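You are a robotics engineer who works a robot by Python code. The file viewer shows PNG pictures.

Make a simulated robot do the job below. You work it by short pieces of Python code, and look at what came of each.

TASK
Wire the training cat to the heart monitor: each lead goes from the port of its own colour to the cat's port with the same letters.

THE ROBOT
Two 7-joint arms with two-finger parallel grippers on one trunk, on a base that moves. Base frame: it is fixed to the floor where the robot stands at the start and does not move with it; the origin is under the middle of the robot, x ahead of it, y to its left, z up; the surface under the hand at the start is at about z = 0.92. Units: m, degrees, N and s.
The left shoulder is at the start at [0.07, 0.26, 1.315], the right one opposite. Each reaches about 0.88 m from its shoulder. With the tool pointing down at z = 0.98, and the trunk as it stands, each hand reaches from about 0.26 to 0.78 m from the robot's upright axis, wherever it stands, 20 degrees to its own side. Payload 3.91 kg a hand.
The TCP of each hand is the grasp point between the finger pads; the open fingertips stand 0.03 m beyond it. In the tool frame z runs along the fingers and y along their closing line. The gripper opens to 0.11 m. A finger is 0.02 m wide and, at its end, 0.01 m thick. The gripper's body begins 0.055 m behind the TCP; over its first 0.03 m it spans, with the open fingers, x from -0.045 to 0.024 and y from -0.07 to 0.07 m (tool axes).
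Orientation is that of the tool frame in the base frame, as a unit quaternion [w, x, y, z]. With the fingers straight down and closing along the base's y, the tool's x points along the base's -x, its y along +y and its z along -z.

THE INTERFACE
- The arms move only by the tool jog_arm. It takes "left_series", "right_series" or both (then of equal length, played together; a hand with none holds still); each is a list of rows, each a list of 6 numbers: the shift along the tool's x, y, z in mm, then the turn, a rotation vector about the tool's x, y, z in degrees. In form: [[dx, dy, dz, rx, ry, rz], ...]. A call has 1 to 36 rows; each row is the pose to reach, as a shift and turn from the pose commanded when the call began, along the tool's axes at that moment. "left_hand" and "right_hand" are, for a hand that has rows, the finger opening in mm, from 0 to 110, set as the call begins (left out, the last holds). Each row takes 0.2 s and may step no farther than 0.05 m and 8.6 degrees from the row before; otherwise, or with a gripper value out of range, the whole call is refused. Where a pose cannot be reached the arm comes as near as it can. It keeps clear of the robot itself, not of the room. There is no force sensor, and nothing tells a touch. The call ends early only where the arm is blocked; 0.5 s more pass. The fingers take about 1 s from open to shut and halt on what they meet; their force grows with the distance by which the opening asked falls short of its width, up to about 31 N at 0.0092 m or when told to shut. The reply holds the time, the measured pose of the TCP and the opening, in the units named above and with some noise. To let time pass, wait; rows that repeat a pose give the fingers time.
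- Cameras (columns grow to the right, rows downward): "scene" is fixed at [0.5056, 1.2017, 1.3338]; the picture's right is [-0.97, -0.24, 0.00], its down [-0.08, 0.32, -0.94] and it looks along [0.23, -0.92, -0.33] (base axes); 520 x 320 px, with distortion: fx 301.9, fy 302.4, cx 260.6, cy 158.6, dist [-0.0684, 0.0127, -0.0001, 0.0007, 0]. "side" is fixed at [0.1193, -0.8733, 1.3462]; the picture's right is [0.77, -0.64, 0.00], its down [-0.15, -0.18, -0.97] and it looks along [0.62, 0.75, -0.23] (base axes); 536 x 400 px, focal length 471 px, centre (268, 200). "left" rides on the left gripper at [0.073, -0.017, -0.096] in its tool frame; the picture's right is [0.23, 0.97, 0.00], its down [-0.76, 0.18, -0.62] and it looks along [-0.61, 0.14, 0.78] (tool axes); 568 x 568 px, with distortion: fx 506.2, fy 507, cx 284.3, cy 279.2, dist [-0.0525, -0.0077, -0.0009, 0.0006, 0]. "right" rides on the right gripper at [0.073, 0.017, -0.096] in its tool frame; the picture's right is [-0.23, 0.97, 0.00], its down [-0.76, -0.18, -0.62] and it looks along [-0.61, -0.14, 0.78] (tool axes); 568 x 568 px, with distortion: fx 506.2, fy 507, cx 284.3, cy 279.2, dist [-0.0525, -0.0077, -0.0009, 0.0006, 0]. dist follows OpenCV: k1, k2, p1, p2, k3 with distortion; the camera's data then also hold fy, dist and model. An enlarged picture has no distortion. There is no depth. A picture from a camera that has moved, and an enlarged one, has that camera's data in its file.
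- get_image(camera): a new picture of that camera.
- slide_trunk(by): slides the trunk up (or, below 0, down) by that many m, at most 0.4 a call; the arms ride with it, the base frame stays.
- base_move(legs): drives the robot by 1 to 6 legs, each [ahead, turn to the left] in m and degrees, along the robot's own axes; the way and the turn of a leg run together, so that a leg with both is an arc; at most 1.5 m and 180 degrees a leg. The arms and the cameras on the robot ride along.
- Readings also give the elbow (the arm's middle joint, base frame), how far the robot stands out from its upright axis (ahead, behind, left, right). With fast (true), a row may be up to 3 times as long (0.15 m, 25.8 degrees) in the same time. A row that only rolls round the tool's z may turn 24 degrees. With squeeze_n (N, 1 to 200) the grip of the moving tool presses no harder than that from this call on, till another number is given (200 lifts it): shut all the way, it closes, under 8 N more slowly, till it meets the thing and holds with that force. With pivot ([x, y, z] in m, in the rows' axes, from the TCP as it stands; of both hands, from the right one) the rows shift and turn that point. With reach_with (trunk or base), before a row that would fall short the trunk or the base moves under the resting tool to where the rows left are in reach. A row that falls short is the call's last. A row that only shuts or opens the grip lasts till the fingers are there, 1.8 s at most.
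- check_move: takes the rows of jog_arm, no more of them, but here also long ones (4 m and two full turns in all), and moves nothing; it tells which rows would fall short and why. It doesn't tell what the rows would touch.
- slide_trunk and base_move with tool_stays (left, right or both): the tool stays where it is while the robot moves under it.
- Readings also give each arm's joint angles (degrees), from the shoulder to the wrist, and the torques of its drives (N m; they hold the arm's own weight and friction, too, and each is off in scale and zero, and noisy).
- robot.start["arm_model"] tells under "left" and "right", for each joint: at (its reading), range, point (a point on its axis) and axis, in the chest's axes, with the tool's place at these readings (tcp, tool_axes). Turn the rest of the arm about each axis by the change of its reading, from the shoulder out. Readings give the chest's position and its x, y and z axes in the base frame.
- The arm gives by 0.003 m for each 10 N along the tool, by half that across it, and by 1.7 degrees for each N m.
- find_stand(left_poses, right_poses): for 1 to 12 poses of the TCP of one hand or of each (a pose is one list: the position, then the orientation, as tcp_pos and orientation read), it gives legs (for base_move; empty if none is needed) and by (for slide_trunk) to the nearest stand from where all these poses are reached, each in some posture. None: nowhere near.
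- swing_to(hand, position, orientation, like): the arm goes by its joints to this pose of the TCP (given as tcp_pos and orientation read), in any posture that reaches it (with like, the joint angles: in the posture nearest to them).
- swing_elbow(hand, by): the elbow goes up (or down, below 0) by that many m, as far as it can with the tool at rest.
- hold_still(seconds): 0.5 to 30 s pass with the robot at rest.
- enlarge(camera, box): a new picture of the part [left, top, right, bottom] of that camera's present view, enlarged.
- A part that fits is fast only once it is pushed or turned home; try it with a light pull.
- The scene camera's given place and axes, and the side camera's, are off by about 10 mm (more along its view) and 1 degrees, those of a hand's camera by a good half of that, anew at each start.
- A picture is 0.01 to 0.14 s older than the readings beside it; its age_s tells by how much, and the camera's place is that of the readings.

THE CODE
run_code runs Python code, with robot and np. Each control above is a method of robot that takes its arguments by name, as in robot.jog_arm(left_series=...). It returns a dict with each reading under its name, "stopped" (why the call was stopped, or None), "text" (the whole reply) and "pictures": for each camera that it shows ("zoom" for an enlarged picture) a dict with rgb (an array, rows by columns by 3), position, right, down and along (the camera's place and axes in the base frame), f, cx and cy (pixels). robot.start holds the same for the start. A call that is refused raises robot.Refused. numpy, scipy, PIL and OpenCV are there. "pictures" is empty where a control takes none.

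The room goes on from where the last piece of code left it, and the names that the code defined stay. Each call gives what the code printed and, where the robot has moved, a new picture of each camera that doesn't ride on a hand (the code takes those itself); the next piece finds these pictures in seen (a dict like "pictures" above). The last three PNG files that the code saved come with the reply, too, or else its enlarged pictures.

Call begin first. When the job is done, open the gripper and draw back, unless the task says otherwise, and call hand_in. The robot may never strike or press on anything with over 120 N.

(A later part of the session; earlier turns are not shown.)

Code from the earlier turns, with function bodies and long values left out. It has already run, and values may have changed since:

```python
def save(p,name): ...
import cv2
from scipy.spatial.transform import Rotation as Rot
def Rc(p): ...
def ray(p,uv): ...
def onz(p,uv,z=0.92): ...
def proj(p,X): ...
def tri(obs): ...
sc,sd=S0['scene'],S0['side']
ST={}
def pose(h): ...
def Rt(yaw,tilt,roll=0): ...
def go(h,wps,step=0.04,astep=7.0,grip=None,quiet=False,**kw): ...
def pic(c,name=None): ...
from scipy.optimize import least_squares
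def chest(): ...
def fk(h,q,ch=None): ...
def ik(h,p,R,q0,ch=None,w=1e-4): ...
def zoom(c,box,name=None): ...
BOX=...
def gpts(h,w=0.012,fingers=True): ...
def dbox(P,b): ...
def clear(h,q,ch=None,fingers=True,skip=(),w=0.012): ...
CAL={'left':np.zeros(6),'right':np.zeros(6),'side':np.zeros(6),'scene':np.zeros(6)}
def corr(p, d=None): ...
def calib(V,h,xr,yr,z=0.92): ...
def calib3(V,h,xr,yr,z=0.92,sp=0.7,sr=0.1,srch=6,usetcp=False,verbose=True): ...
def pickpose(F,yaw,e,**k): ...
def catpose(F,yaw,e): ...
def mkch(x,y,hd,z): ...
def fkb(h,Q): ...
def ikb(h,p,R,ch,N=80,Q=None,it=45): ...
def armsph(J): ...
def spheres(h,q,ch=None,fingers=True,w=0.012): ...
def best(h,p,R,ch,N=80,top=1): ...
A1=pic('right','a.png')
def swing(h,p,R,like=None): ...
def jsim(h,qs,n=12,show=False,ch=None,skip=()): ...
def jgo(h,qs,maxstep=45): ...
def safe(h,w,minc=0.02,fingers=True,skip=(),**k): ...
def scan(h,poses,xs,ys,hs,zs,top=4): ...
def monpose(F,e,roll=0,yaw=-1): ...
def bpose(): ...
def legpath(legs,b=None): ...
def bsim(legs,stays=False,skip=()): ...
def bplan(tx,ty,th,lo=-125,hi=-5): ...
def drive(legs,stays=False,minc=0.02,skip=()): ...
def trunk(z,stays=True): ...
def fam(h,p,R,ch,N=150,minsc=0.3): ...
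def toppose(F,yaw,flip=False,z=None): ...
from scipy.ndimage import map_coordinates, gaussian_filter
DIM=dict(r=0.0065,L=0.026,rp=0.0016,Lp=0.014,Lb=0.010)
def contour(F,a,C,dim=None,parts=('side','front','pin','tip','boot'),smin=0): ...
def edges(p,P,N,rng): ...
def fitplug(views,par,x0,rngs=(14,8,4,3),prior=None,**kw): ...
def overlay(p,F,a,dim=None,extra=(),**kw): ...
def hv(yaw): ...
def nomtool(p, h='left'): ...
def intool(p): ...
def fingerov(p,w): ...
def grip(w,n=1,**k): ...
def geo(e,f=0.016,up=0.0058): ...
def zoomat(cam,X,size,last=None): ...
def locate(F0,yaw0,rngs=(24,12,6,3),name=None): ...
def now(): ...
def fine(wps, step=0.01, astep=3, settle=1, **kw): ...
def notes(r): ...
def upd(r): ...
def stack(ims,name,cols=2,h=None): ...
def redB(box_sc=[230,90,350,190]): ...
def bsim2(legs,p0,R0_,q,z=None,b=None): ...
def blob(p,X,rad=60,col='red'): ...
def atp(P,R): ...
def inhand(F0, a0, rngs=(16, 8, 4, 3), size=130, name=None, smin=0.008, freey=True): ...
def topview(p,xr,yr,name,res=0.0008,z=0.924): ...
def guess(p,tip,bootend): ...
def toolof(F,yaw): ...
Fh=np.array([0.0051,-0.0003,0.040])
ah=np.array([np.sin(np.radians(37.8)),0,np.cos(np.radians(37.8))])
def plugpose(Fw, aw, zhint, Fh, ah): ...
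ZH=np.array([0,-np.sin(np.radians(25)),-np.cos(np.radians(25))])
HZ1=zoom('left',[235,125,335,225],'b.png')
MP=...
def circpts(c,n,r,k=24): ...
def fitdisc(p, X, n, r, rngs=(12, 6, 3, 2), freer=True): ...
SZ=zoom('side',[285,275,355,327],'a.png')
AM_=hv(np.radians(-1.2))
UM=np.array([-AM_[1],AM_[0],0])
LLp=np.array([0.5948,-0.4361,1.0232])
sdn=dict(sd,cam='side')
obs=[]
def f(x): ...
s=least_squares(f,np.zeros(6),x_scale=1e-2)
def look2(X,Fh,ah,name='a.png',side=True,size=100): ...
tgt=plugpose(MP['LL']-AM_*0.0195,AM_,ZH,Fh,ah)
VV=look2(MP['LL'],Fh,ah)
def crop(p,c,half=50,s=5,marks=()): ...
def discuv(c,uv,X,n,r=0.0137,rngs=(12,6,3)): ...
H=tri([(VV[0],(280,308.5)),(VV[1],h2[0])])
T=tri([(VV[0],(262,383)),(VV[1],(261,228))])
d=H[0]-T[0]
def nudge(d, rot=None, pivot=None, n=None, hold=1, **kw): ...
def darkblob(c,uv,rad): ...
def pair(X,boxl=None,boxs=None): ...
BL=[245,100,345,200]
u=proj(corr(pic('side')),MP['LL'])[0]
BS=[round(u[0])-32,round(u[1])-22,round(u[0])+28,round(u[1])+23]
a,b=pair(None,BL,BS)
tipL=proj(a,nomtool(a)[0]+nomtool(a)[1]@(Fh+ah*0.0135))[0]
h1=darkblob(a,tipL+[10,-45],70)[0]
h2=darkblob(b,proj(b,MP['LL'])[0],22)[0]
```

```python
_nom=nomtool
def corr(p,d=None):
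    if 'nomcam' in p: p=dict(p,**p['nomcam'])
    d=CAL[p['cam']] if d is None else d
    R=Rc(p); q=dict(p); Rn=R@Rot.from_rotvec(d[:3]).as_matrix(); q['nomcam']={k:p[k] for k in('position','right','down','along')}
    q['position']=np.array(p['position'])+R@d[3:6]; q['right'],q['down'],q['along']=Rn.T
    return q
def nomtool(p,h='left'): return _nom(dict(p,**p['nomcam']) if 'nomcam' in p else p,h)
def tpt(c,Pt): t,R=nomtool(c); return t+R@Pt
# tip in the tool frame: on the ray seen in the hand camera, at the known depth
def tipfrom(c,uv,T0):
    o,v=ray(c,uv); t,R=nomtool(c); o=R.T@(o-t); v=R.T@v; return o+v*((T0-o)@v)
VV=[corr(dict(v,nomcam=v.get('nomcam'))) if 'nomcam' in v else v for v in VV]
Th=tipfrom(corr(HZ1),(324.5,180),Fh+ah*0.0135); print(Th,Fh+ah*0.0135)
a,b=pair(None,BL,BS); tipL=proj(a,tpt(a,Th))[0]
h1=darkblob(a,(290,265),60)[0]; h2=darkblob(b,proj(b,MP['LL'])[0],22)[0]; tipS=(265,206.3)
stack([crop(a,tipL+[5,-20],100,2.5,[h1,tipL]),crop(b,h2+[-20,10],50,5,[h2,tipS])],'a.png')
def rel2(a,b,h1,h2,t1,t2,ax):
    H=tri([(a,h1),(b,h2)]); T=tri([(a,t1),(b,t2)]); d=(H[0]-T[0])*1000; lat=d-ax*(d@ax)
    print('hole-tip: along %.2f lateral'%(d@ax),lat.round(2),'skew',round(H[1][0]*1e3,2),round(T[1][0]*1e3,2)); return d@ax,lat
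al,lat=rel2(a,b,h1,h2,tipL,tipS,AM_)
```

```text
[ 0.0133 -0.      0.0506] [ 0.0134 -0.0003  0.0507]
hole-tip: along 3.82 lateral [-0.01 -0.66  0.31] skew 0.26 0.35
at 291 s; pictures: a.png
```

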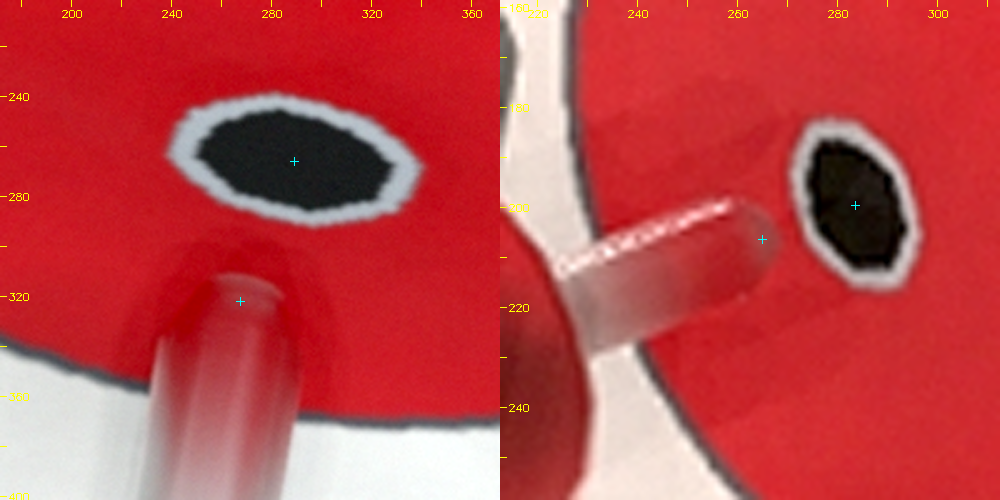

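```python
nudge(lat+AM_*2.3,rot=[0,-1.3,0],pivot=Th); upd(robot.hold_still(seconds=0.5))
a,b=pair(None,BL,BS); tipL=proj(a,tpt(a,Th))[0]
stack([crop(a,tipL+[5,-20],100,2.5,[tipL]),crop(b,h2+[-20,10],50,5,[h2])],'a.png')
```

```text
nudge [ 2.3 -0.7  0.3] read [ 2.9 -0.3 -0.5] dtorque [ 0.5  0.3 -0.3 -0.2  0.1  0.   0.1] w 0.0114
at 292 s; pictures: scene, side, a.png
```

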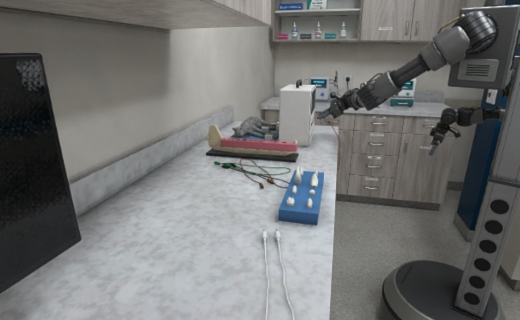

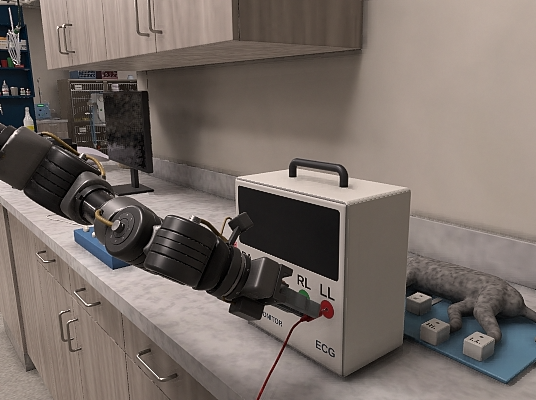

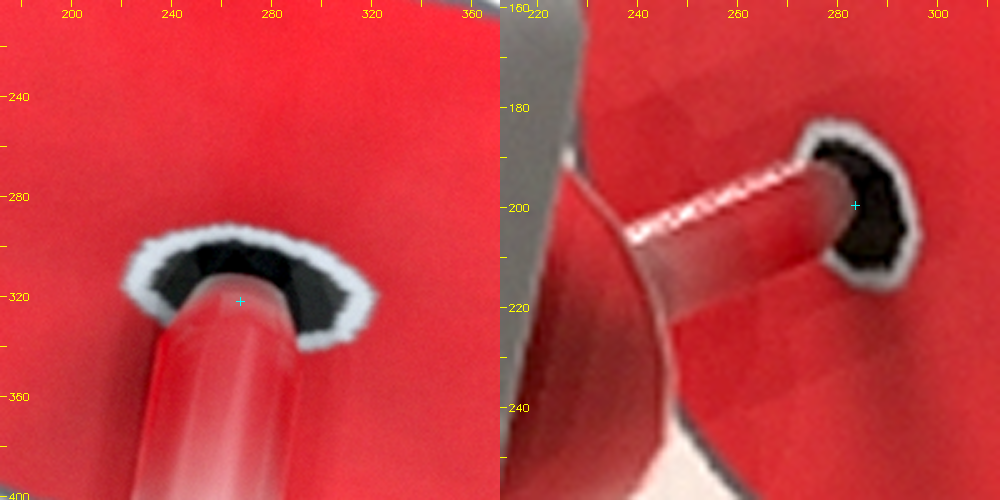

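```python
nudge(AM_*5+np.array([0,-0.15,-0.4]),n=4); upd(robot.hold_still(seconds=0.5))
a,b=pair(None,BL,BS)
stack([a,b],'a.png',2,400)
```

```text
nudge [ 5.  -0.3 -0.4] read [ 2.8 -0.5 -0.2] dtorque [ 1.1  0.4  0.5 -0.2  0.3  0.1  0. ] w 0.0114
at 294 s; pictures: scene, side, a.png
```

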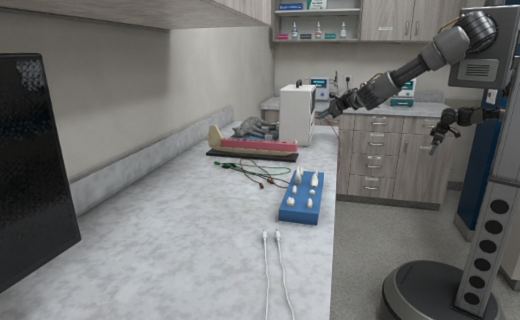

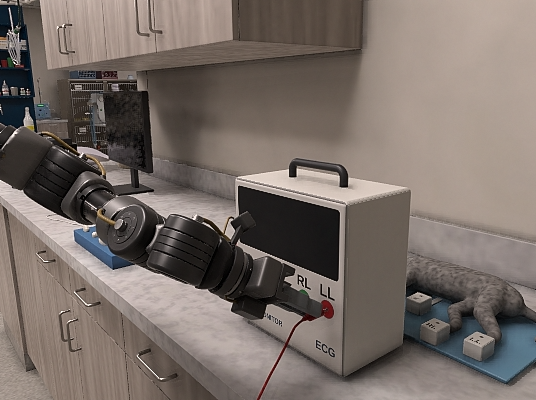

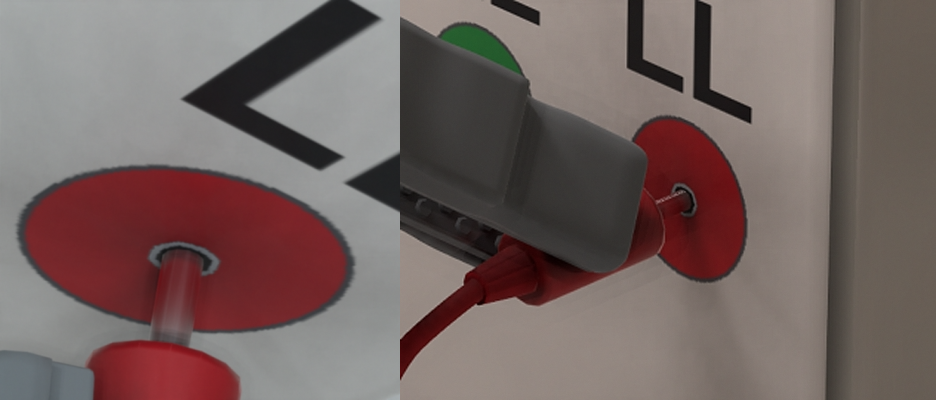

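```python
def force(t0):
    pp,RR,P,A=fkb('left',np.array([ST['left_joint angles']],float)); C=chest()[1]
    J=np.cross(A[0],pp[0]+RR[0]@Fh-P[0]); return C@np.linalg.lstsq(J,np.array(ST['left_joint torques'])-t0,rcond=None)[0]
T0=np.array(ST['left_joint torques'])-np.array([1.1,0.4,0.5,-0.2,0.3,0.1,0]); P0=np.array(ST['left_tcp_pos'])-np.array([2.8,-0.5,-0.2])/1000
print(force(T0))
ims=[]
for i in range(2):
    nudge(AM_*3,n=3); print('F',force(T0).round(1),'in',((np.array(ST['left_tcp_pos'])-P0)*1000).round(1)); ims+=pair(None,BL,BS)
stack(ims,'a.png',2,330)
```

```text
[ 1.5761 -0.5019  0.7038]
nudge [ 3.  -0.1  0. ] read [ 1.1  0.7 -0.6] dtorque [ 0.6  0.9  0.3 -0.8  0.1  0.   0.1] w 0.0114
F [ 4.7 -1.7 -0.3] in [ 3.9  0.2 -0.8]
nudge [ 3.  -0.1  0. ] read [ 3.3 -1.  -0.9] dtorque [ 0.1 -0.4 -0.6  0.   0.2 -0.1 -0. ] w 0.0114
F [ 4.3 -1.9 -0.3] in [ 7.2 -0.8 -1.7]
at 296 s; pictures: scene, side, a.png
```

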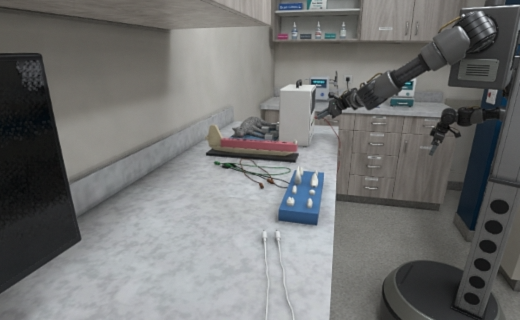

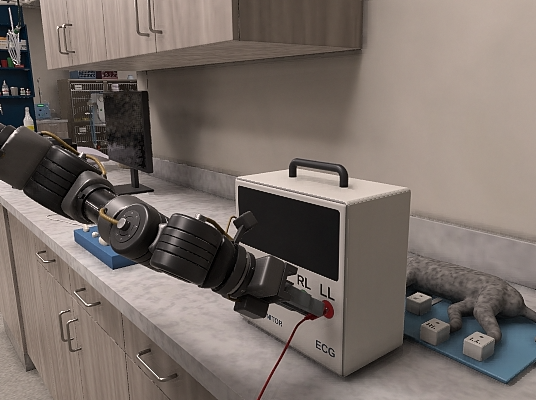

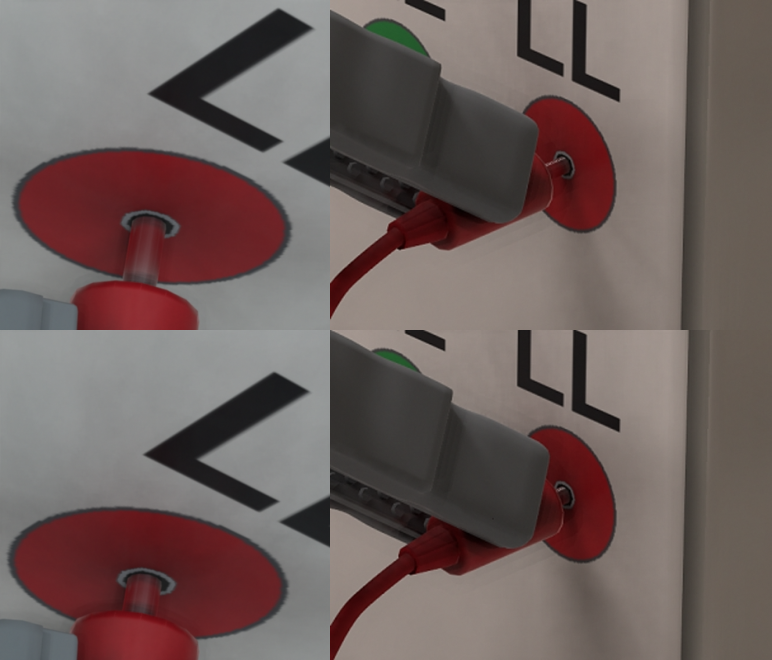

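```python
ims=[]
for d in (AM_*3+[0,0.3,1.0],AM_*3+[0,0,0.3],AM_*2.5):
    nudge(d,n=3); print('F',force(T0).round(1),'in',((np.array(ST['left_tcp_pos'])-P0)*1000).round(1)); ims+=pair(None,BL,BS)
stack(ims[2:],'a.png',2,400)
```

```text
nudge [3.  0.2 1. ] read [1.  0.6 2.3] dtorque [ 1.7  0.8  1.7 -0.2  0.5  0.3 -0.1] w 0.0114
F [ 7.  -2.5  1.1] in [ 8.2 -0.2  0.6]
nudge [ 3.  -0.1  0.3] read [ 1.6 -1.4  0.2] dtorque [ 1.1  1.4  0.3 -0.5  0.4 -0.   0. ] w 0.0114
F [ 8.9 -1.8  1.8] in [ 9.8 -1.6  0.8]
nudge [ 2.5 -0.1  0. ] read [ 4.5  0.1 -0.1] dtorque [-0.7 -0.9 -0.   0.2 -0.2 -0.1 -0. ] w 0.0114
F [ 7.9 -2.3  1.2] in [14.3 -1.5  0.7]
at 300 s; pictures: scene, side, a.png
```

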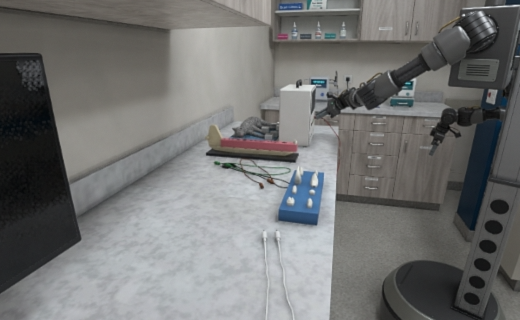

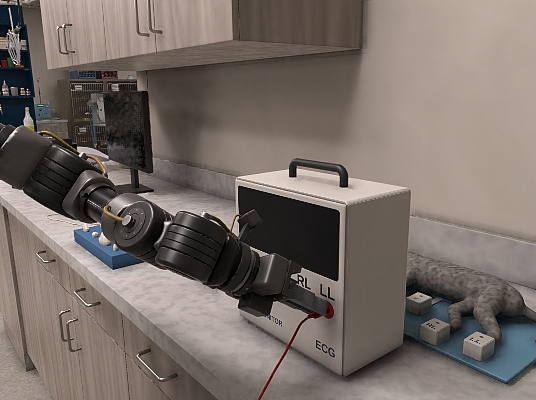

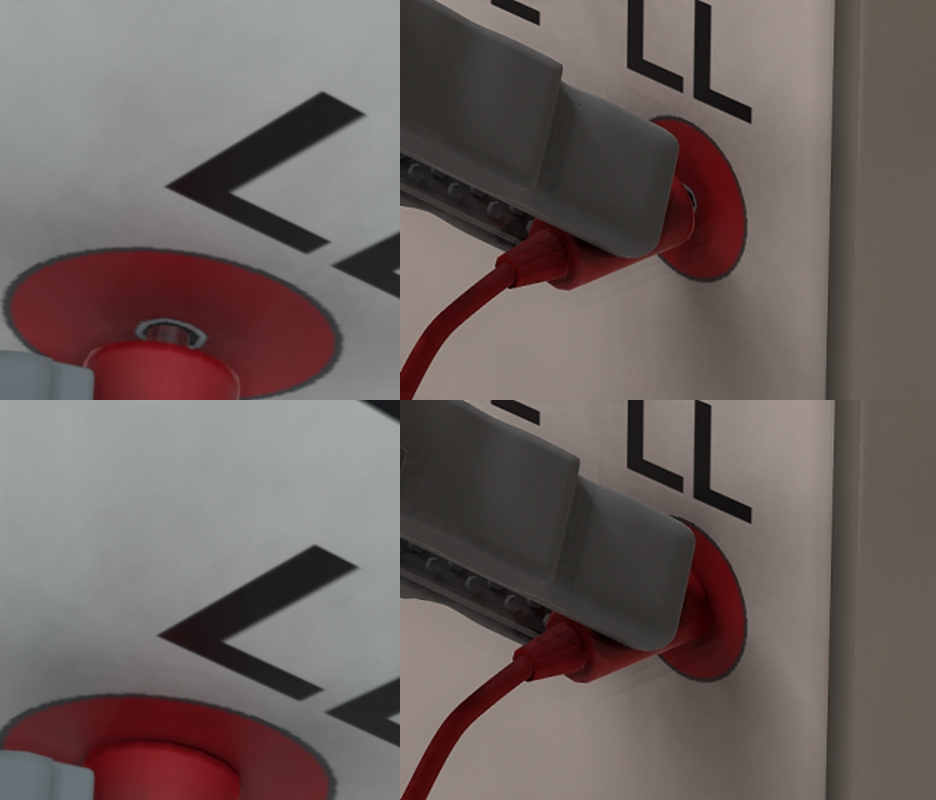

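```python
def rep(): print('F',force(T0).round(1),'in',((np.array(ST['left_tcp_pos'])-P0)*1000).round(1))
nudge(AM_*2.5,n=3); rep(); a=pair(None,BL,BS)
nudge(-AM_*7.5,n=4); rep()
nudge(-AM_*2.5,n=3); rep(); b=pair(None,BL,BS)
stack([*a,*b],'a.png',2,330)
```

```text
nudge [ 2.5 -0.1  0. ] read [ 0.1 -0.1  0.1] dtorque [ 0.6  0.9  0.5 -0.4  0.2  0.   0. ] w 0.0114
F [ 9.5 -2.2  1.5] in [14.4 -1.6  0.8]
nudge [-7.5  0.2 -0. ] read [-0.2  0.  -0.3] dtorque [-2.9 -2.2 -2.1  1.3 -1.2 -0.2  0.1] w 0.0114
F [ 2.9 -0.7  0.5] in [14.2 -1.6  0.5]
nudge [-2.5  0.1 -0. ] read [-0.1  0.  -0.2] dtorque [-1.9 -1.  -1.9  1.3 -0.5 -0.2  0. ] w 0.0114
F [-3.3  2.5  1.3] in [14.1 -1.6  0.3]
at 303 s; pictures: scene, side, a.png
```

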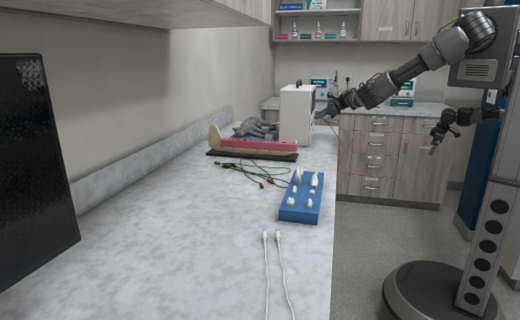

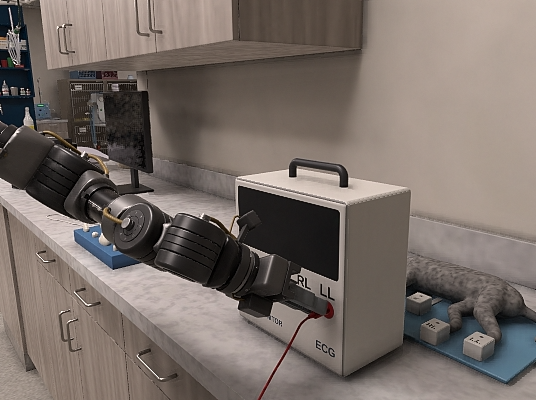

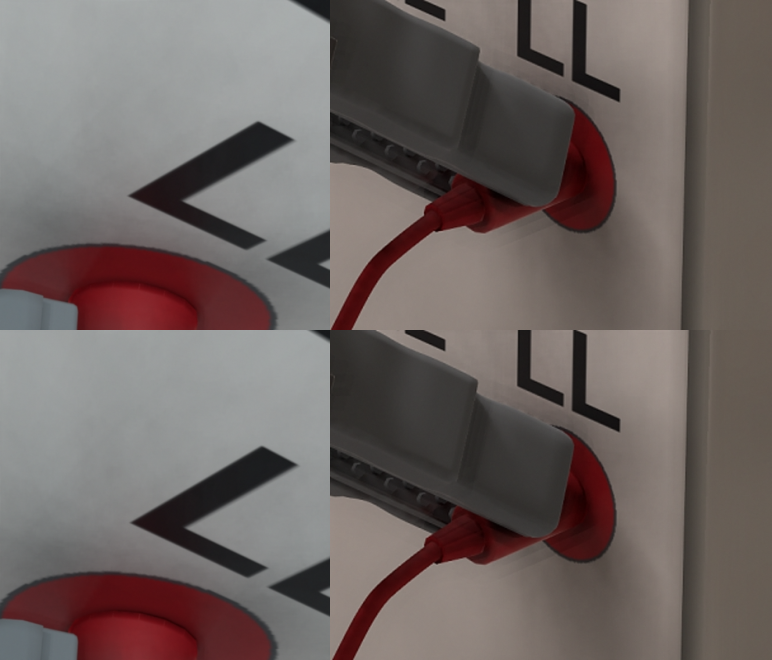

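```python
nudge(AM_*1.3,n=2); grip(28,n=3)
p0,R0_=pose('left')
go('left',[(p0-R0_[:,2]*0.015+R0_[:,0]*0.012,R0_),(p0-R0_[:,2]*0.06+R0_[:,0]*0.04,R0_)],step=0.008)
upd(robot.hold_still(seconds=1))
a=zoom('side',[BS[0]-15,BS[1]-5,BS[2]+5,BS[3]+10]); b=pic('left'); c_=zoom('scene',[290,110,400,240]); stack([a,b],'a.png',2,400); save(c_,'b.png')
```

```text
nudge [ 1.3 -0.   0. ] read [0.1 0.  0.1] dtorque [ 0.9  0.3  1.3 -0.8  0.3  0.2 -0.1] w 0.0114
left p [ 0.5319 -0.3941  1.1073] z [ 0.794 -0.28  -0.539] x [0.606 0.315 0.73 ] w 0.0277 q [53.3, 14.3, -73.7, 85.8, 8.4, -78.4, -79.0] elbow [0.3708, -0.0311, 1.2078] t 306.7
at 308 s; pictures: scene, side, a.png, b.png
```

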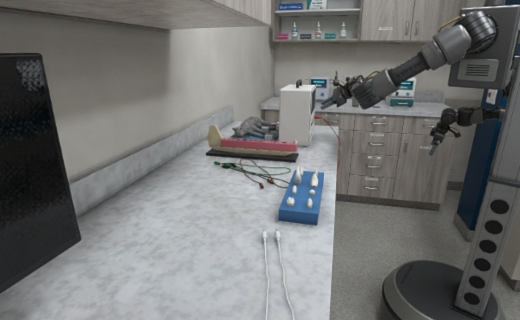

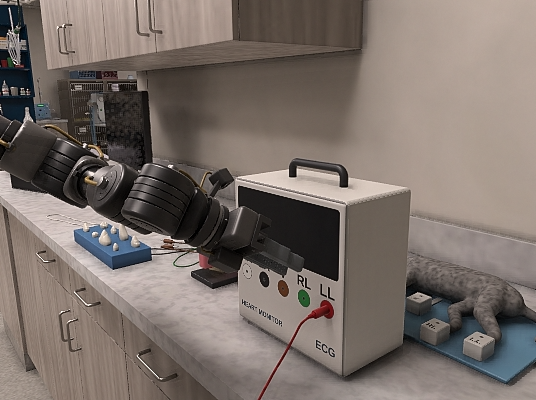

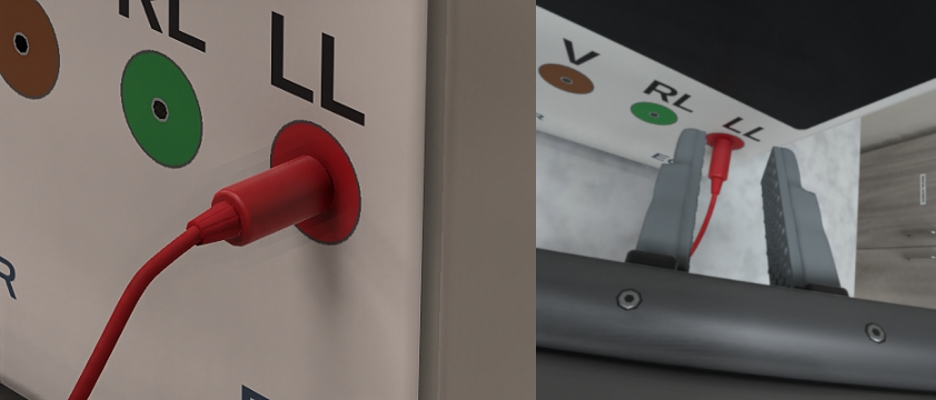

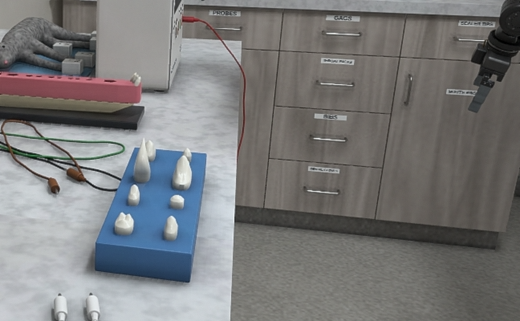

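```python
MPoff=np.array([-0.003,0.0015,0.0036])
BOX['counter']=([0.458,-0.73,0.86],[1.2,2,0.92]); BOX['under']=([0.47,-0.73,0],[1.2,2,0.86])
CP={'RA':np.array([0.815,-0.277,0.967]),'LA':np.array([0.803,-0.345,0.967]),'V':np.array([0.867,-0.423,0.967]),'RL':np.array([0.795,-0.50,0.967]),'LL':np.array([0.80,-0.575,0.967])}
print(onz(corr(sdn),(479,337),0.967),onz(corr(sdn),(436,321.5),0.967),onz(corr(sdn),(420,296),0.967))
for k,yaws in dict(LL=(-90,-45,0),RL=(-90,-45),V=(-90,-45)).items():
    for yw in yaws:
        P_=catpose(CP[k],yw,30); print(k,yw,dbox(P_[0]+gpts('left')@P_[1].T,BOX['mon']).min().round(3))
        o=scan('left',[P_],[0.12],[-0.85,-0.7,-0.55,-0.4],[-90,-60,-30],[1.25,1.4],2)
print('hang'); o=scan('left',[catpose([0.455,-0.43,0.5],180,30),catpose([0.42,-0.5,1.0],180,30)],[-0.1,0.0],[-0.6,-0.45,-0.3],[-60,-30],[1.0,1.12],4)
```

```text
[ 0.7863 -0.5777  0.967 ] [ 0.7817 -0.5077  0.967 ] [ 0.8483 -0.4358  0.967 ]
LL -90 0.1
   (2.06, (0.12, -0.55, -90, 1.4), [(2.06, 41, 0.163, [-24.0, 105.0, -52.0, 100.0, -43.0, 8.0, -85.0], [0.75, -0.67, 1.46])])
   (1.99, (0.12, -0.7, -90, 1.4), [(1.99, 40, 0.163, [13.0, 105.0, -107.0, 101.0, -26.0, 1.0, -95.0], [0.75, -0.75, 1.46])])
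LL -45 0.103
   (2.15, (0.12, -0.55, -90, 1.4), [(2.15, 45, 0.129, [-20.0, 102.0, -62.0, 83.0, -33.0, 39.0, -54.0], [0.76, -0.65, 1.44])])
   (1.92, (0.12, -0.7, -90, 1.4), [(1.92, 38, 0.129, [-0.0, 100.0, -109.0, 82.0, -5.0, 38.0, -54.0], [0.76, -0.76, 1.43])])
LL 0 0.085
   (1.87, (0.12, -0.55, -90, 1.4), [(1.87, 43, 0.112, [5.0, 100.0, -104.0, 75.0, 12.0, 54.0, 3.0], [0.76, -0.61, 1.43])])
   (1.65, (0.12, -0.4, -90, 1.4), [(1.65, 43, 0.099, [-23.0, 98.0, -47.0, 72.0, -25.0, 55.0, -6.0], [0.76, -0.5, 1.42])])
RL -90 0.035
   (1.69, (0.12, -0.85, -60, 1.25), [(1.69, 37, 0.102, [99.0, 41.0, 96.0, 107.0, 46.0, 4.0, -89.0], [0.75, -0.87, 1.29])])
   (1.69, (0.12, -0.85, -60, 1.4), [(1.69, 41, 0.102, [-13.0, 103.0, -61.0, 95.0, -43.0, -6.0, -116.0], [0.72, -0.62, 1.45])])
RL -45 0.045
   (1.97, (0.12, -0.55, -90, 1.4), [(1.97, 45, 0.118, [-3.0, 102.0, -90.0, 85.0, -23.0, 37.0, -56.0], [0.76, -0.62, 1.45])])
   (1.86, (0.12, -0.7, -90, 1.4), [(1.86, 37, 0.115, [-29.0, 92.0, -106.0, 76.0, 26.0, 36.0, -42.0], [0.76, -0.75, 1.39])])
V -90 0.061
   (1.49, (0.12, -0.85, -60, 1.4), [(1.49, 41, 0.09, [-13.0, 97.0, -64.0, 69.0, -39.0, 9.0, -131.0], [0.72, -0.61, 1.42])])
   (1.49, (0.12, -0.7, -60, 1.4), [(1.49, 34, 0.09, [73.0, 35.0, 113.0, 82.0, 50.0, 5.0, -56.0], [0.73, -0.75, 1.3])])
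V -45 0.094
   (1.64, (0.12, -0.55, -90, 1.4), [(1.64, 38, 0.098, [-7.0, 93.0, -109.0, 62.0, 6.0, 52.0, -47.0], [0.76, -0.61, 1.39])])
   (1.55, (0.12, -0.55, -90, 1.25), [(1.55, 34, 0.093, [-3.0, 113.0, -109.0, 75.0, -8.0, 57.0, -62.0], [0.74, -0.62, 1.37])])
hang
   (0.68, (-0.1, -0.45, -30, 1.0), [(1.21, 24, 0.084, [6.0, 30.0, -34.0, 115.0, 1.0, -91.0, 67.0], [0.23, -0.14, 0.67]), (0.68, 14, 0.242, [156.0, 17.0, -122.0, 123.0, -70.0, 25.0, -148.0], [0.28, -0.27, 1.33])])
   (0.67, (-0.1, -0.3, -30, 1.12), [(1.4, 33, 0.084, [21.0, 10.0, -56.0, 74.0, 25.0, -73.0, 59.0], [0.24, -0.15, 0.77]), (0.67, 13, 0.242, [143.0, -9.0, -134.0, 107.0, -52.0, 18.0, -136.0], [0.26, -0.3, 1.4])])
   (0.51, (0.0, -0.45, -30, 1.0), [(0.78, 16, 0.053, [4.0, 32.0, -44.0, 125.0, -23.0, -99.0, 101.0], [0.32, -0.13, 0.67]), (0.51, 10, 0.211, [159.0, 14.0, -106.0, 134.0, -71.0, 33.0, -129.0], [0.34, -0.28, 1.35])])
   (0.49, (-0.1, -0.45, -30, 1.12), [(1.4, 35, 0.084, [-1.0, 12.0, -27.0, 92.0, 38.0, -65.0, 22.0], [0.14, -0.21, 0.75]), (0.49, 10, 0.235, [138.0, 17.0, -118.0, 134.0, -74.0, 7.0, -132.0], [0.36, -0.32, 1.39])])
at 308 s; pictures: none, as the robot has not moved
```

```python
print('rear face',onz(A1,(120,340),0.1),onz(A1,(283,390),0.1))
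CP.update(LL=np.array([0.795,-0.573,0.965]))
ch=mkch(0.12,-0.55,-45,1.42)
for k,yw in [('LL',-90),('LL',-120),('RL',-90),('RL',-60),('V',-90),('V',-60)]:
    print(k,yw); fam('left',*catpose(CP[k],yw,30),ch,minsc=0.8)
for st in [(-0.08,-0.35,-45,1.1)]:
    for yw in (180,205):
        print(st,yw); fam('left',*catpose([0.46,-0.42,0.5],yw,30),mkch(*st),minsc=0.8)
legs=bplan(-0.08,-0.35,-45); print(legs); bsim(legs)
```

```text
rear face [-0.6277 -0.4725  0.1   ] [-0.625  -1.0219  0.1   ]
LL -90
LL -120
RL -90
   (0.81, 16, 0.099, [88.0, -7.0, 129.0, 85.0, 33.0, 26.0, -38.0], [0.61, -0.7, 1.39])
RL -60
   (1.01, 20, 0.096, [86.0, 5.0, 127.0, 67.0, 54.0, 39.0, -1.0], [0.66, -0.64, 1.37])
V -90
   (1.15, 25, 0.069, [75.0, 4.0, 104.0, 66.0, 59.0, 18.0, -27.0], [0.65, -0.63, 1.32])
   (0.95, 19, 0.068, [86.0, 7.0, 128.0, 73.0, 32.0, 29.0, -45.0], [0.67, -0.63, 1.38])
V -60
   (0.82, 16, 0.058, [79.0, 24.0, 125.0, 37.0, 68.0, 47.0, 10.0], [0.71, -0.52, 1.34])
(-0.08, -0.35, -45, 1.1) 180
   (1.31, 27, 0.079, [4.0, 25.0, -48.0, 97.0, 57.0, -78.0, 39.0], [0.29, -0.15, 0.75])
   (1.31, 34, 0.079, [7.0, 32.0, -53.0, 100.0, 35.0, -81.0, 65.0], [0.32, -0.13, 0.77])
   (0.88, 33, 0.053, [9.0, 36.0, -52.0, 101.0, 3.0, -82.0, 96.0], [0.35, -0.12, 0.79])
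   (0.86, 18, 0.079, [-3.0, 5.0, -21.0, 96.0, 66.0, -64.0, -0.0], [0.17, -0.21, 0.72])
(-0.08, -0.35, -45, 1.1) 205
   (1.02, 20, 0.063, [11.0, 28.0, -47.0, 95.0, 5.0, -95.0, 109.0], [0.33, -0.17, 0.77])
   (0.99, 20, 0.061, [15.0, 29.0, -59.0, 93.0, 37.0, -95.0, 87.0], [0.34, -0.18, 0.77])
[[0.0, -56.3], [0.2019715424962224, 0.0], [0.0, 40.0], [0.02064330393686406, 0.0]]
bsim (0.007, 'rear', 'upper', 'R', -65) end [ -0.08  -0.35 -45.  ] err 0 q [ 53.  14. -74.  86.   8. -78. -79.]
at 308 s; pictures: none, as the robot has not moved
```

```python
def famz(name,P_,ys,zs,x=0.10,hd=-90,flt=lambda q:True,top=2):
    out=[]
    for y in ys:
        for z in zs:
            o=best('left',*P_,mkch(x,y,hd,z),70,top=70)
            if o==(-1,): continue
            o=[b for b in o if flt(b[3])]
            if o: out.append((o[0][0],y,z,o[0][1:]))
    out.sort(key=lambda o:-o[0]); print(name)
    for o in out[:top]: print('   ',o)
nat=lambda q:q[2]<30
for roll in (-45,-65):
    for k in ('RL','RA'): famz('mon %s %d'%(k,roll),monpose(MP[k]+MPoff,38,roll),[0.0,0.1,0.2],[1.25,1.35,1.42],flt=nat)
for yw in (180,150):
    for y in (-0.42,-0.24): famz('hang %d %.2f'%(yw,y),catpose([0.465,y,0.5],yw,30),[-0.1,0.0,0.1,0.2],[0.95,1.05,1.15],flt=nat)
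for k,yw in [('LL',-60),('RL',-60),('V',-60),('LA',20),('RA',20)]: famz('cat '+k,catpose(CP[k],yw,30),[-0.6,-0.5,-0.4,-0.3,-0.2,-0.1],[1.3,1.42],flt=nat)
```

```text
mon RL -45
    (0.31, 0.2, 1.42, (14, 0.137, [21.0, -9.0, 10.0, 90.0, 63.0, -26.0, -153.0], [0.31, -0.03, 1.08]))
    (0.25, 0.2, 1.35, (5, 0.015, [32.0, 37.0, -29.0, 100.0, -60.0, -110.0, 7.0], [0.58, -0.06, 1.1]))
mon RA -45
    (0.13, 0.2, 1.42, (3, 0.063, [50.0, 59.0, -101.0, 120.0, 3.0, -112.0, 4.0], [0.67, -0.03, 1.27]))
    (0.04, 0.0, 1.42, (1, 0.069, [-35.0, 8.0, -14.0, 140.0, 83.0, -27.0, -145.0], [0.41, 0.12, 1.09]))
mon RL -65
    (0.62, 0.2, 1.42, (12, 0.08, [14.0, 10.0, -18.0, 87.0, 72.0, -30.0, -113.0], [0.41, 0.01, 1.06]))
    (0.55, 0.2, 1.25, (11, 0.082, [26.0, -9.0, 5.0, 113.0, 69.0, -31.0, -161.0], [0.31, -0.06, 0.93]))
mon RA -65
    (0.6, 0.0, 1.42, (12, 0.106, [-44.0, 0.0, -2.0, 132.0, 55.0, -13.0, -109.0], [0.36, 0.17, 1.13]))
    (0.46, 0.1, 1.42, (17, 0.1, [-26.0, -3.0, 1.0, 127.0, 54.0, -20.0, -120.0], [0.34, 0.17, 1.07]))
hang 180 -0.42
    (0.78, 0.1, 1.15, (16, 0.065, [30.0, -7.0, 1.0, 37.0, 64.0, -49.0, 37.0], [0.31, -0.18, 0.84]))
    (0.63, 0.2, 1.05, (22, 0.038, [44.0, -1.0, -24.0, 31.0, 55.0, -75.0, 54.0], [0.34, -0.15, 0.8]))
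hang 180 -0.24
    (0.08, 0.2, 1.15, (10, 0.005, [15.0, 7.0, -34.0, 62.0, 74.0, -78.0, 48.0], [0.39, 0.01, 0.79]))
    (-0.13, 0.0, 1.05, (1, -0.008, [-19.0, 3.0, 11.0, 121.0, -73.0, -114.0, 151.0], [0.38, 0.02, 0.68]))
hang 150 -0.42
    (0.85, 0.2, 1.15, (17, 0.055, [38.0, -6.0, 11.0, 25.0, 43.0, -33.0, 20.0], [0.33, -0.13, 0.87]))
    (0.7, 0.2, 1.05, (18, 0.042, [32.0, -5.0, -4.0, 56.0, 64.0, -57.0, 2.0], [0.33, -0.09, 0.75]))
hang 150 -0.24
    (0.51, 0.2, 1.15, (23, 0.031, [2.0, 0.0, -12.0, 80.0, 58.0, -57.0, 15.0], [0.36, 0.09, 0.77]))
    (0.33, -0.1, 1.15, (22, 0.034, [-43.0, -1.0, -8.0, 108.0, 46.0, -41.0, 27.0], [0.35, 0.07, 0.85]))
cat LL
    (2.28, -0.6, 1.42, (48, 0.137, [-9.0, 98.0, -75.0, 82.0, -36.0, 29.0, -71.0], [0.74, -0.68, 1.44]))
    (1.67, -0.5, 1.3, (33, 0.137, [-15.0, 114.0, -55.0, 90.0, -49.0, 38.0, -69.0], [0.72, -0.62, 1.42]))
cat RL
    (1.94, -0.6, 1.42, (47, 0.116, [-19.0, 99.0, -84.0, 83.0, -15.0, 30.0, -67.0], [0.74, -0.68, 1.44]))
    (1.94, -0.5, 1.42, (43, 0.116, [-23.0, 99.0, -59.0, 82.0, -37.0, 30.0, -69.0], [0.74, -0.6, 1.45]))
cat V
    (1.58, -0.6, 1.3, (32, 0.095, [-34.0, 101.0, -108.0, 68.0, 34.0, 44.0, -49.0], [0.74, -0.69, 1.34]))
    (1.57, -0.6, 1.42, (32, 0.094, [-34.0, 88.0, -89.0, 57.0, 9.0, 45.0, -59.0], [0.74, -0.65, 1.38]))
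cat LA
    (1.11, -0.2, 1.42, (25, 0.067, [54.0, 97.0, -122.0, 67.0, -20.0, 55.0, 8.0], [0.74, -0.25, 1.42]))
    (1.08, -0.1, 1.42, (29, 0.065, [18.0, 85.0, -62.0, 53.0, -55.0, 51.0, -9.0], [0.73, -0.2, 1.37]))
cat RA
    (1.15, -0.1, 1.42, (32, 0.069, [50.0, 93.0, -115.0, 62.0, -24.0, 57.0, 8.0], [0.74, -0.17, 1.4]))
    (1.13, -0.2, 1.42, (30, 0.068, [-18.0, 89.0, -94.0, 55.0, 54.0, 54.0, 54.0], [0.74, -0.26, 1.39]))
at 308 s; pictures: none, as the robot has not moved
```

```python
BOX['rear']=([-1.5,-1.6,0],[-0.59,-0.44,2.2])
safe('left',[([0.46,-0.30,1.16],Rt(-15,55))])
legs=bplan(-0.06,-0.35,-45)
if drive(legs,minc=0.025):
    ch=mkch(*bpose(),1.1)
    PH=catpose([0.40,-0.42,0.55],180,30)
    qH,e=ik('left',*PH,np.array([7,32,-53,100,35,-81,65.]),ch); print(qH,e)
    q1,e=ik('left',PH[0]+[0,0,0.32],PH[1],qH); print(q1,e)
    jsim('left',[q1],n=6,show=True)
```

```text
sim: clear (0.052, 'mon', 'grip') err 0.0 margin 13 q [  49.   24.  -68.  115.   -1. -102. -102.]
left p [ 0.4605 -0.3002  1.1599] z [ 0.794 -0.211 -0.57 ] x [ 0.549 -0.151  0.822] w 0.0277 q [49.5, 23.7, -68.4, 115.2, -0.3, -101.9, -102.0] elbow [0.3791, 0.036, 1.1958] t 309.0
legs [[-0.008, 0.0], [0.0, -46.3], [0.227, 0.0], [0.0, 30.0]]
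bsim (0.062, 'mon', 'upper', 'L', -51) end [ -0.06  -0.35 -45.  ] err 0 q [  50.   24.  -68.  115.   -0. -102. -102.]
base [ -0.0688  -0.3525 -45.3   ] [-0.0651, -0.3533, 1.4209]
left p [ 0.4371 -0.6736  1.1596] z [ 0.7   -0.43  -0.571] x [ 0.484 -0.303  0.821] w 0.0277 q [49.4, 23.6, -68.4, 115.1, -0.5, -101.9, -101.9] elbow [0.4557, -0.3307, 1.1965] t 314.8
[ 21.3305  40.6256 -79.916  115.8703  23.5095 -96.7814  98.5923] 5.078230892407868e-06
[ 21.7574  40.5615 -80.9935 116.0076  23.0953 -96.9589  99.9188] 1.8542837760985899e-07
[  49.   24.  -68.  115.   -0. -102. -102.] [ 0.44 -0.67  1.16]
[  44.   27.  -71.  115.    4. -101.  -62.] [ 0.43 -0.64  1.1 ]
[  38.   30.  -73.  115.    9. -100.  -21.] [ 0.43 -0.59  1.04]
[ 33.  34. -76. 116.  14. -99.  19.] [ 0.42 -0.54  0.99]
[ 27.  37. -78. 116.  18. -98.  60.] [ 0.4  -0.48  0.94]
[ 22.  41. -81. 116.  23. -97. 100.] [ 0.38 -0.42  0.91]
jsim (0.023, 'counter', 'grip') self 0.1 lo [ 0.15 -0.71  0.88] hi [ 0.52 -0.08  1.45]
at 315 s; pictures: scene, side
```

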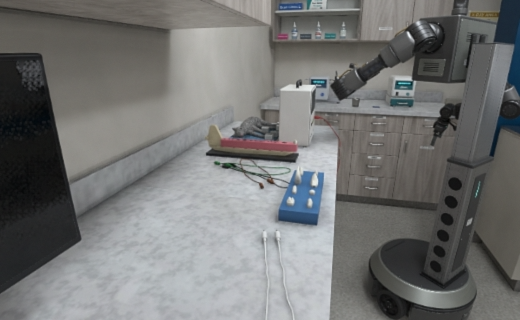

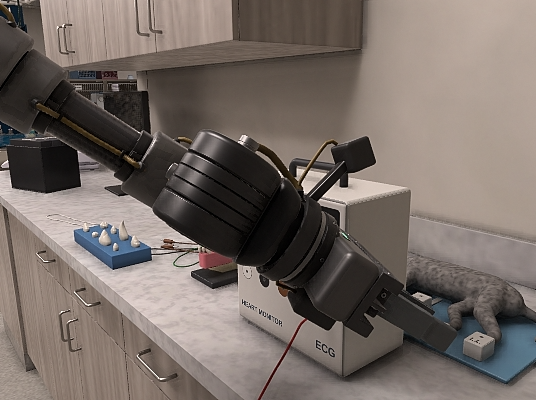

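```python
BOX['hang']=([0.44,-0.45,0.45],[0.47,-0.39,0.95]); BOX['hang2']=([0.46,-0.45,0.92],[0.6,-0.40,1.04])
PH=catpose([0.39,-0.44,0.56],180,30)
qH,e=ik('left',*PH,np.array([4,25,-48,105,57,-78,39.]),ch); print(qH,e,fk('left',qH,ch)[2][3])
qa=[35,12,-60,118,25,-85,-60]; qb=[15,14,-50,120,45,-78,10]
c=jsim('left',[qa,qb,qH],n=4,show=True)
print([clear('left',qH,mkch(*bpose(),z)) for z in (1.42,1.35,1.3,1.25,1.2,1.1,1.05)])
```

```text
[  28.3881   37.754   -89.4896  115.7281   34.1744 -100.7808   94.7381] 7.3521683821983924e-06 [ 0.4191 -0.1812  0.8205]
[  49.   24.  -68.  115.   -0. -102. -102.] [ 0.44 -0.67  1.16]
[ 45.  20. -66. 116.   8. -96. -88.] [ 0.39 -0.7   1.15]
[ 40.  16. -63. 117.  16. -91. -74.] [ 0.36 -0.72  1.15]
[ 35.  12. -60. 118.  25. -85. -60.] [ 0.33 -0.73  1.16]
[ 35.  12. -60. 118.  25. -85. -60.] [ 0.33 -0.73  1.16]
[ 28.  13. -57. 119.  32. -83. -37.] [ 0.34 -0.71  1.13]
[ 22.  13. -53. 119.  38. -80. -13.] [ 0.35 -0.68  1.1 ]
[ 15.  14. -50. 120.  45. -78.  10.] [ 0.36 -0.64  1.06]
[ 15.  14. -50. 120.  45. -78.  10.] [ 0.36 -0.64  1.06]
[ 19.  22. -63. 119.  41. -86.  38.] [ 0.34 -0.6   1.01]
[ 24.  30. -76. 117.  38. -93.  66.] [ 0.35 -0.54  0.96]
[  28.   38.  -89.  116.   34. -101.   95.] [ 0.38 -0.44  0.92]
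jsim (0.04, 'hang', 'grip') self 0.068 lo [ 0.12 -0.76  0.89] hi [ 0.52 -0.11  1.45]
[(0.044, 'hang', 'grip'), (0.044, 'hang', 'grip'), (0.038, 'counter', 'upper'), (-0.006, 'counter', 'upper'), (-0.031, 'counter', 'upper'), (-0.019, 'under', 'upper'), (-0.019, 'under', 'upper')]
at 315 s; pictures: none, as the robot has not moved
```

```python
for b_ in [bpose(),bpose()+[-0.07,0.07,0]]:
    for z in (1.1,1.18):
        ch=mkch(*b_,z); print(b_,z)
        for P_ in (catpose([0.40,-0.43,0.55],180,30),catpose([0.465,-0.42,0.5],180,30)):
            o=best('left',*P_,ch,120,top=120); o=[b for b in o if b!=-1 and b[4][0]<0.32 and b[3][2]<30]; print('   ',o[:1])
```

```text
[ -0.0688  -0.3525 -45.3   ] 1.1
    [(0.8, 16, 0.049, [2.0, 26.0, -32.0, 114.0, -51.0, -99.0, 131.0], [0.3, -0.14, 0.75])]
    [(0.73, 15, 0.044, [-3.0, 8.0, -26.0, 97.0, 69.0, -66.0, 4.0], [0.2, -0.2, 0.72])]
[ -0.0688  -0.3525 -45.3   ] 1.18
    [(0.51, 10, 0.098, [7.0, 23.0, -68.0, 93.0, 74.0, -78.0, 40.0], [0.29, -0.17, 0.83])]
    [(0.73, 29, 0.044, [-5.0, 6.0, -20.0, 82.0, 42.0, -55.0, 27.0], [0.19, -0.2, 0.8])]
[ -0.1388  -0.2825 -45.3   ] 1.1
    [(1.14, 23, 0.099, [16.0, 28.0, -48.0, 101.0, 1.0, -92.0, 91.0], [0.29, -0.12, 0.77])]
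    [(0.73, 25, 0.044, [9.0, 2.0, -16.0, 81.0, 56.0, -63.0, 6.0], [0.16, -0.21, 0.73])]
[ -0.1388  -0.2825 -45.3   ] 1.18
    [(1.81, 37, 0.109, [10.0, 15.0, -47.0, 82.0, 47.0, -74.0, 45.0], [0.21, -0.16, 0.82])]
    [(0.73, 23, 0.044, [10.0, 0.0, -11.0, 64.0, 37.0, -50.0, 24.0], [0.16, -0.22, 0.81])]
at 315 s; pictures: none, as the robot has not moved
```

```python
def ikn(p,R,q0,ch=None):
    # IK nearest to q0 (damped steps, no drift along the null space)
    Q,J=ikb('left',p,R,ch or chest(),Q=np.array([q0],float)); return Q[0] if len(Q) else None
if drive([[-0.10,0]]):
    ch=mkch(*bpose(),1.18); PH=catpose([0.40,-0.43,0.55],180,30)
    qH=ikn(*PH,[10,15,-47,82,47,-74,45],ch); print(qH)
    qa=[32,12,-58,105,25,-85,-35]
    c=jsim('left',[qa,qH],n=5,show=True); cz=[clear('left',qH,mkch(*bpose(),z)) for z in (1.42,1.35,1.3,1.25,1.2,1.18)]; print(cz)
    if c>0.025 and min(cz)[0]>0.025:
        if jgo('left',[qa,qH],70): trunk(1.18,stays=False); grip(50,n=2); pic('left','a.png')
```

```text
legs [[-0.1, 0.0]]
bsim (0.036, 'rear', 'upper', 'R', -45) end [ -0.139  -0.281 -45.3  ] err 0 q [  49.   24.  -68.  115.   -0. -102. -102.]
base [ -0.1357  -0.2757 -45.6   ] [-0.1346, -0.2806, 1.4219]
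left p [ 0.3672 -0.6028  1.1591] z [ 0.701 -0.427 -0.572] x [ 0.485 -0.302  0.821] w 0.0277 q [49.4, 23.6, -68.4, 115.1, -0.5, -102.0, -101.9] elbow [0.3878, -0.2572, 1.198] t 316.6
[ 10.9037  14.9336 -47.7846  81.4864  48.1704 -73.9452  45.4071]
[  49.   24.  -68.  115.   -0. -102. -102.] [ 0.37 -0.6   1.16]
[ 45.  21. -66. 113.   6. -98. -85.] [ 0.35 -0.62  1.14]
[ 41.  18. -63. 110.  12. -94. -68.] [ 0.33 -0.63  1.11]
[ 36.  15. -61. 108.  19. -89. -52.] [ 0.32 -0.64  1.09]
[ 32.  12. -58. 105.  25. -85. -35.] [ 0.31 -0.65  1.07]
[ 32.  12. -58. 105.  25. -85. -35.] [ 0.31 -0.65  1.07]
[ 27.  13. -55.  99.  31. -82. -15.] [ 0.34 -0.61  1.01]
[ 21.  13. -53.  93.  37. -79.   5.] [ 0.36 -0.57  0.94]
[ 16.  14. -50.  87.  42. -77.  25.] [ 0.37 -0.51  0.88]
[ 11.  15. -48.  81.  48. -74.  45.] [ 0.38 -0.43  0.83]
jsim (0.033, 'hang', 'grip') self 0.086 lo [ 0.05 -0.68  0.8 ] hi [ 0.45 -0.08  1.45]
[(0.034, 'hang', 'grip'), (0.034, 'hang', 'grip'), (0.034, 'hang', 'grip'), (0.034, 'hang', 'grip'), (0.034, 'hang', 'grip'), (0.034, 'hang', 'grip')]
left p [ 0.3832 -0.4323  0.8275] z [ 0.499  0.001 -0.867] x [-0.867 -0.004 -0.499] w 0.0277 q [10.9, 14.9, -47.7, 81.4, 47.7, -73.8, 45.8] elbow [0.2175, -0.159, 1.0597] t 321.5
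chest [-0.136, -0.2782, 1.1793]
left p [ 0.3821 -0.4316  0.5886] z [ 0.499  0.001 -0.867] x [-0.867 -0.002 -0.499] w 0.0277 q [11.1, 15.2, -48.2, 81.7, 47.6, -74.3, 46.3] elbow [0.2173, -0.1569, 0.8204] t 325.0
at 326 s; pictures: scene, side, a.png
```

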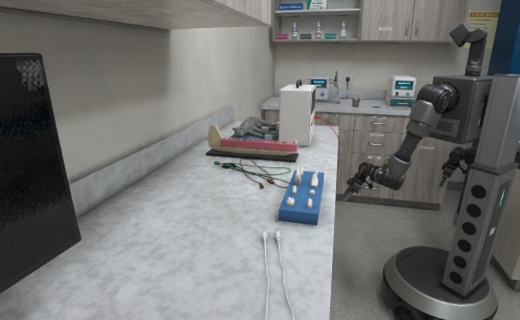

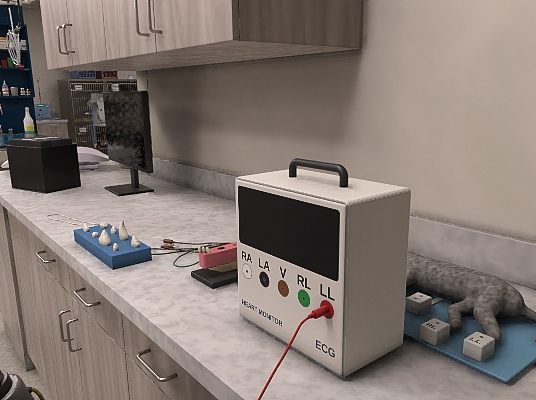

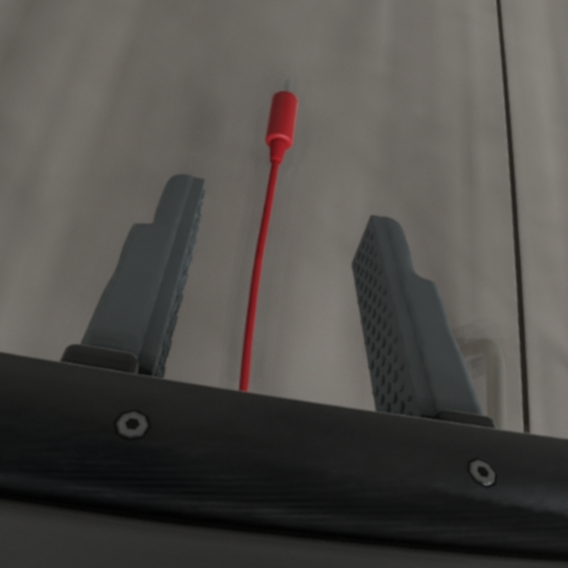

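```python
def fit3d(views,F0,a0,rngs=(20,10,5,3),parts=('side','front'),**kw):
    a0=np.array(a0,float); u=circpts(np.zeros(3),a0,1,4)[1]
    def par(x):
        a=a0+x[3]*u[0]+x[4]*u[1]; return x[:3],a/np.linalg.norm(a),DIM
    x,e=fitplug(views,par,[*F0,0,0],rngs,parts=parts,**kw); F,a,_=par(x); print('plug F',F,'a',a.round(3),'res',round(e,2)); return F,a
p0,R0_=pose('left'); HV=[pic('left')]
for d in ([0.0,-0.06,-0.03],[0.0,0.045,-0.03]):
    go('left',[(p0+d,R0_)],step=0.015,quiet=True); upd(robot.hold_still(seconds=0.5)); HV.append(pic('left'))
def colmask(p,col):
    im=p['rgb'].astype(int); r,g,b=im[...,0],im[...,1],im[...,2]
    return {'red':(r>g*1.7)&(r>b*1.6)&(r>50),'green':(g>r*1.35)&(g>b*1.2)&(g>35),'brown':(r>g*1.3)&(g>b*1.15)&(r>40),'black':(im.max(2)<42),'white':(im.min(2)>150)}[col]
def body(p,col,k=13):
    m=colmask(p,col).astype(np.uint8); m[330:]=0
    m=cv2.morphologyEx(m,cv2.MORPH_OPEN,cv2.getStructuringElement(cv2.MORPH_ELLIPSE,(k,k)))
    n,lab,st,cen=cv2.connectedComponentsWithStats(m); i=1+np.argmax(st[1:,4]); return cen[i]
X,e=tri([(corr(p),body(p,'red',17)) for p in HV]); print(X,e)
F,a=fit3d([corr(p) for p in HV],X+[0,0,-0.0135],[0,0,-1],rngs=(8,4,3,2))
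stack([crop(overlay(corr(p),F,a,parts=('side','front'),extra=[F+a*0.0135,F-a*0.036]),proj(corr(p),X)[0],60,3) for p in HV],'a.png',3)
```

```text
[ 0.453  -0.4309  0.4747] [0.002291197611596505, 0.0022251095449359487, 0.0006778747155231559]
plug F [ 0.4532 -0.4312  0.463 ] a [ 0.066 -0.008 -0.998] res 0.74
at 330 s; pictures: scene, side, a.png
```

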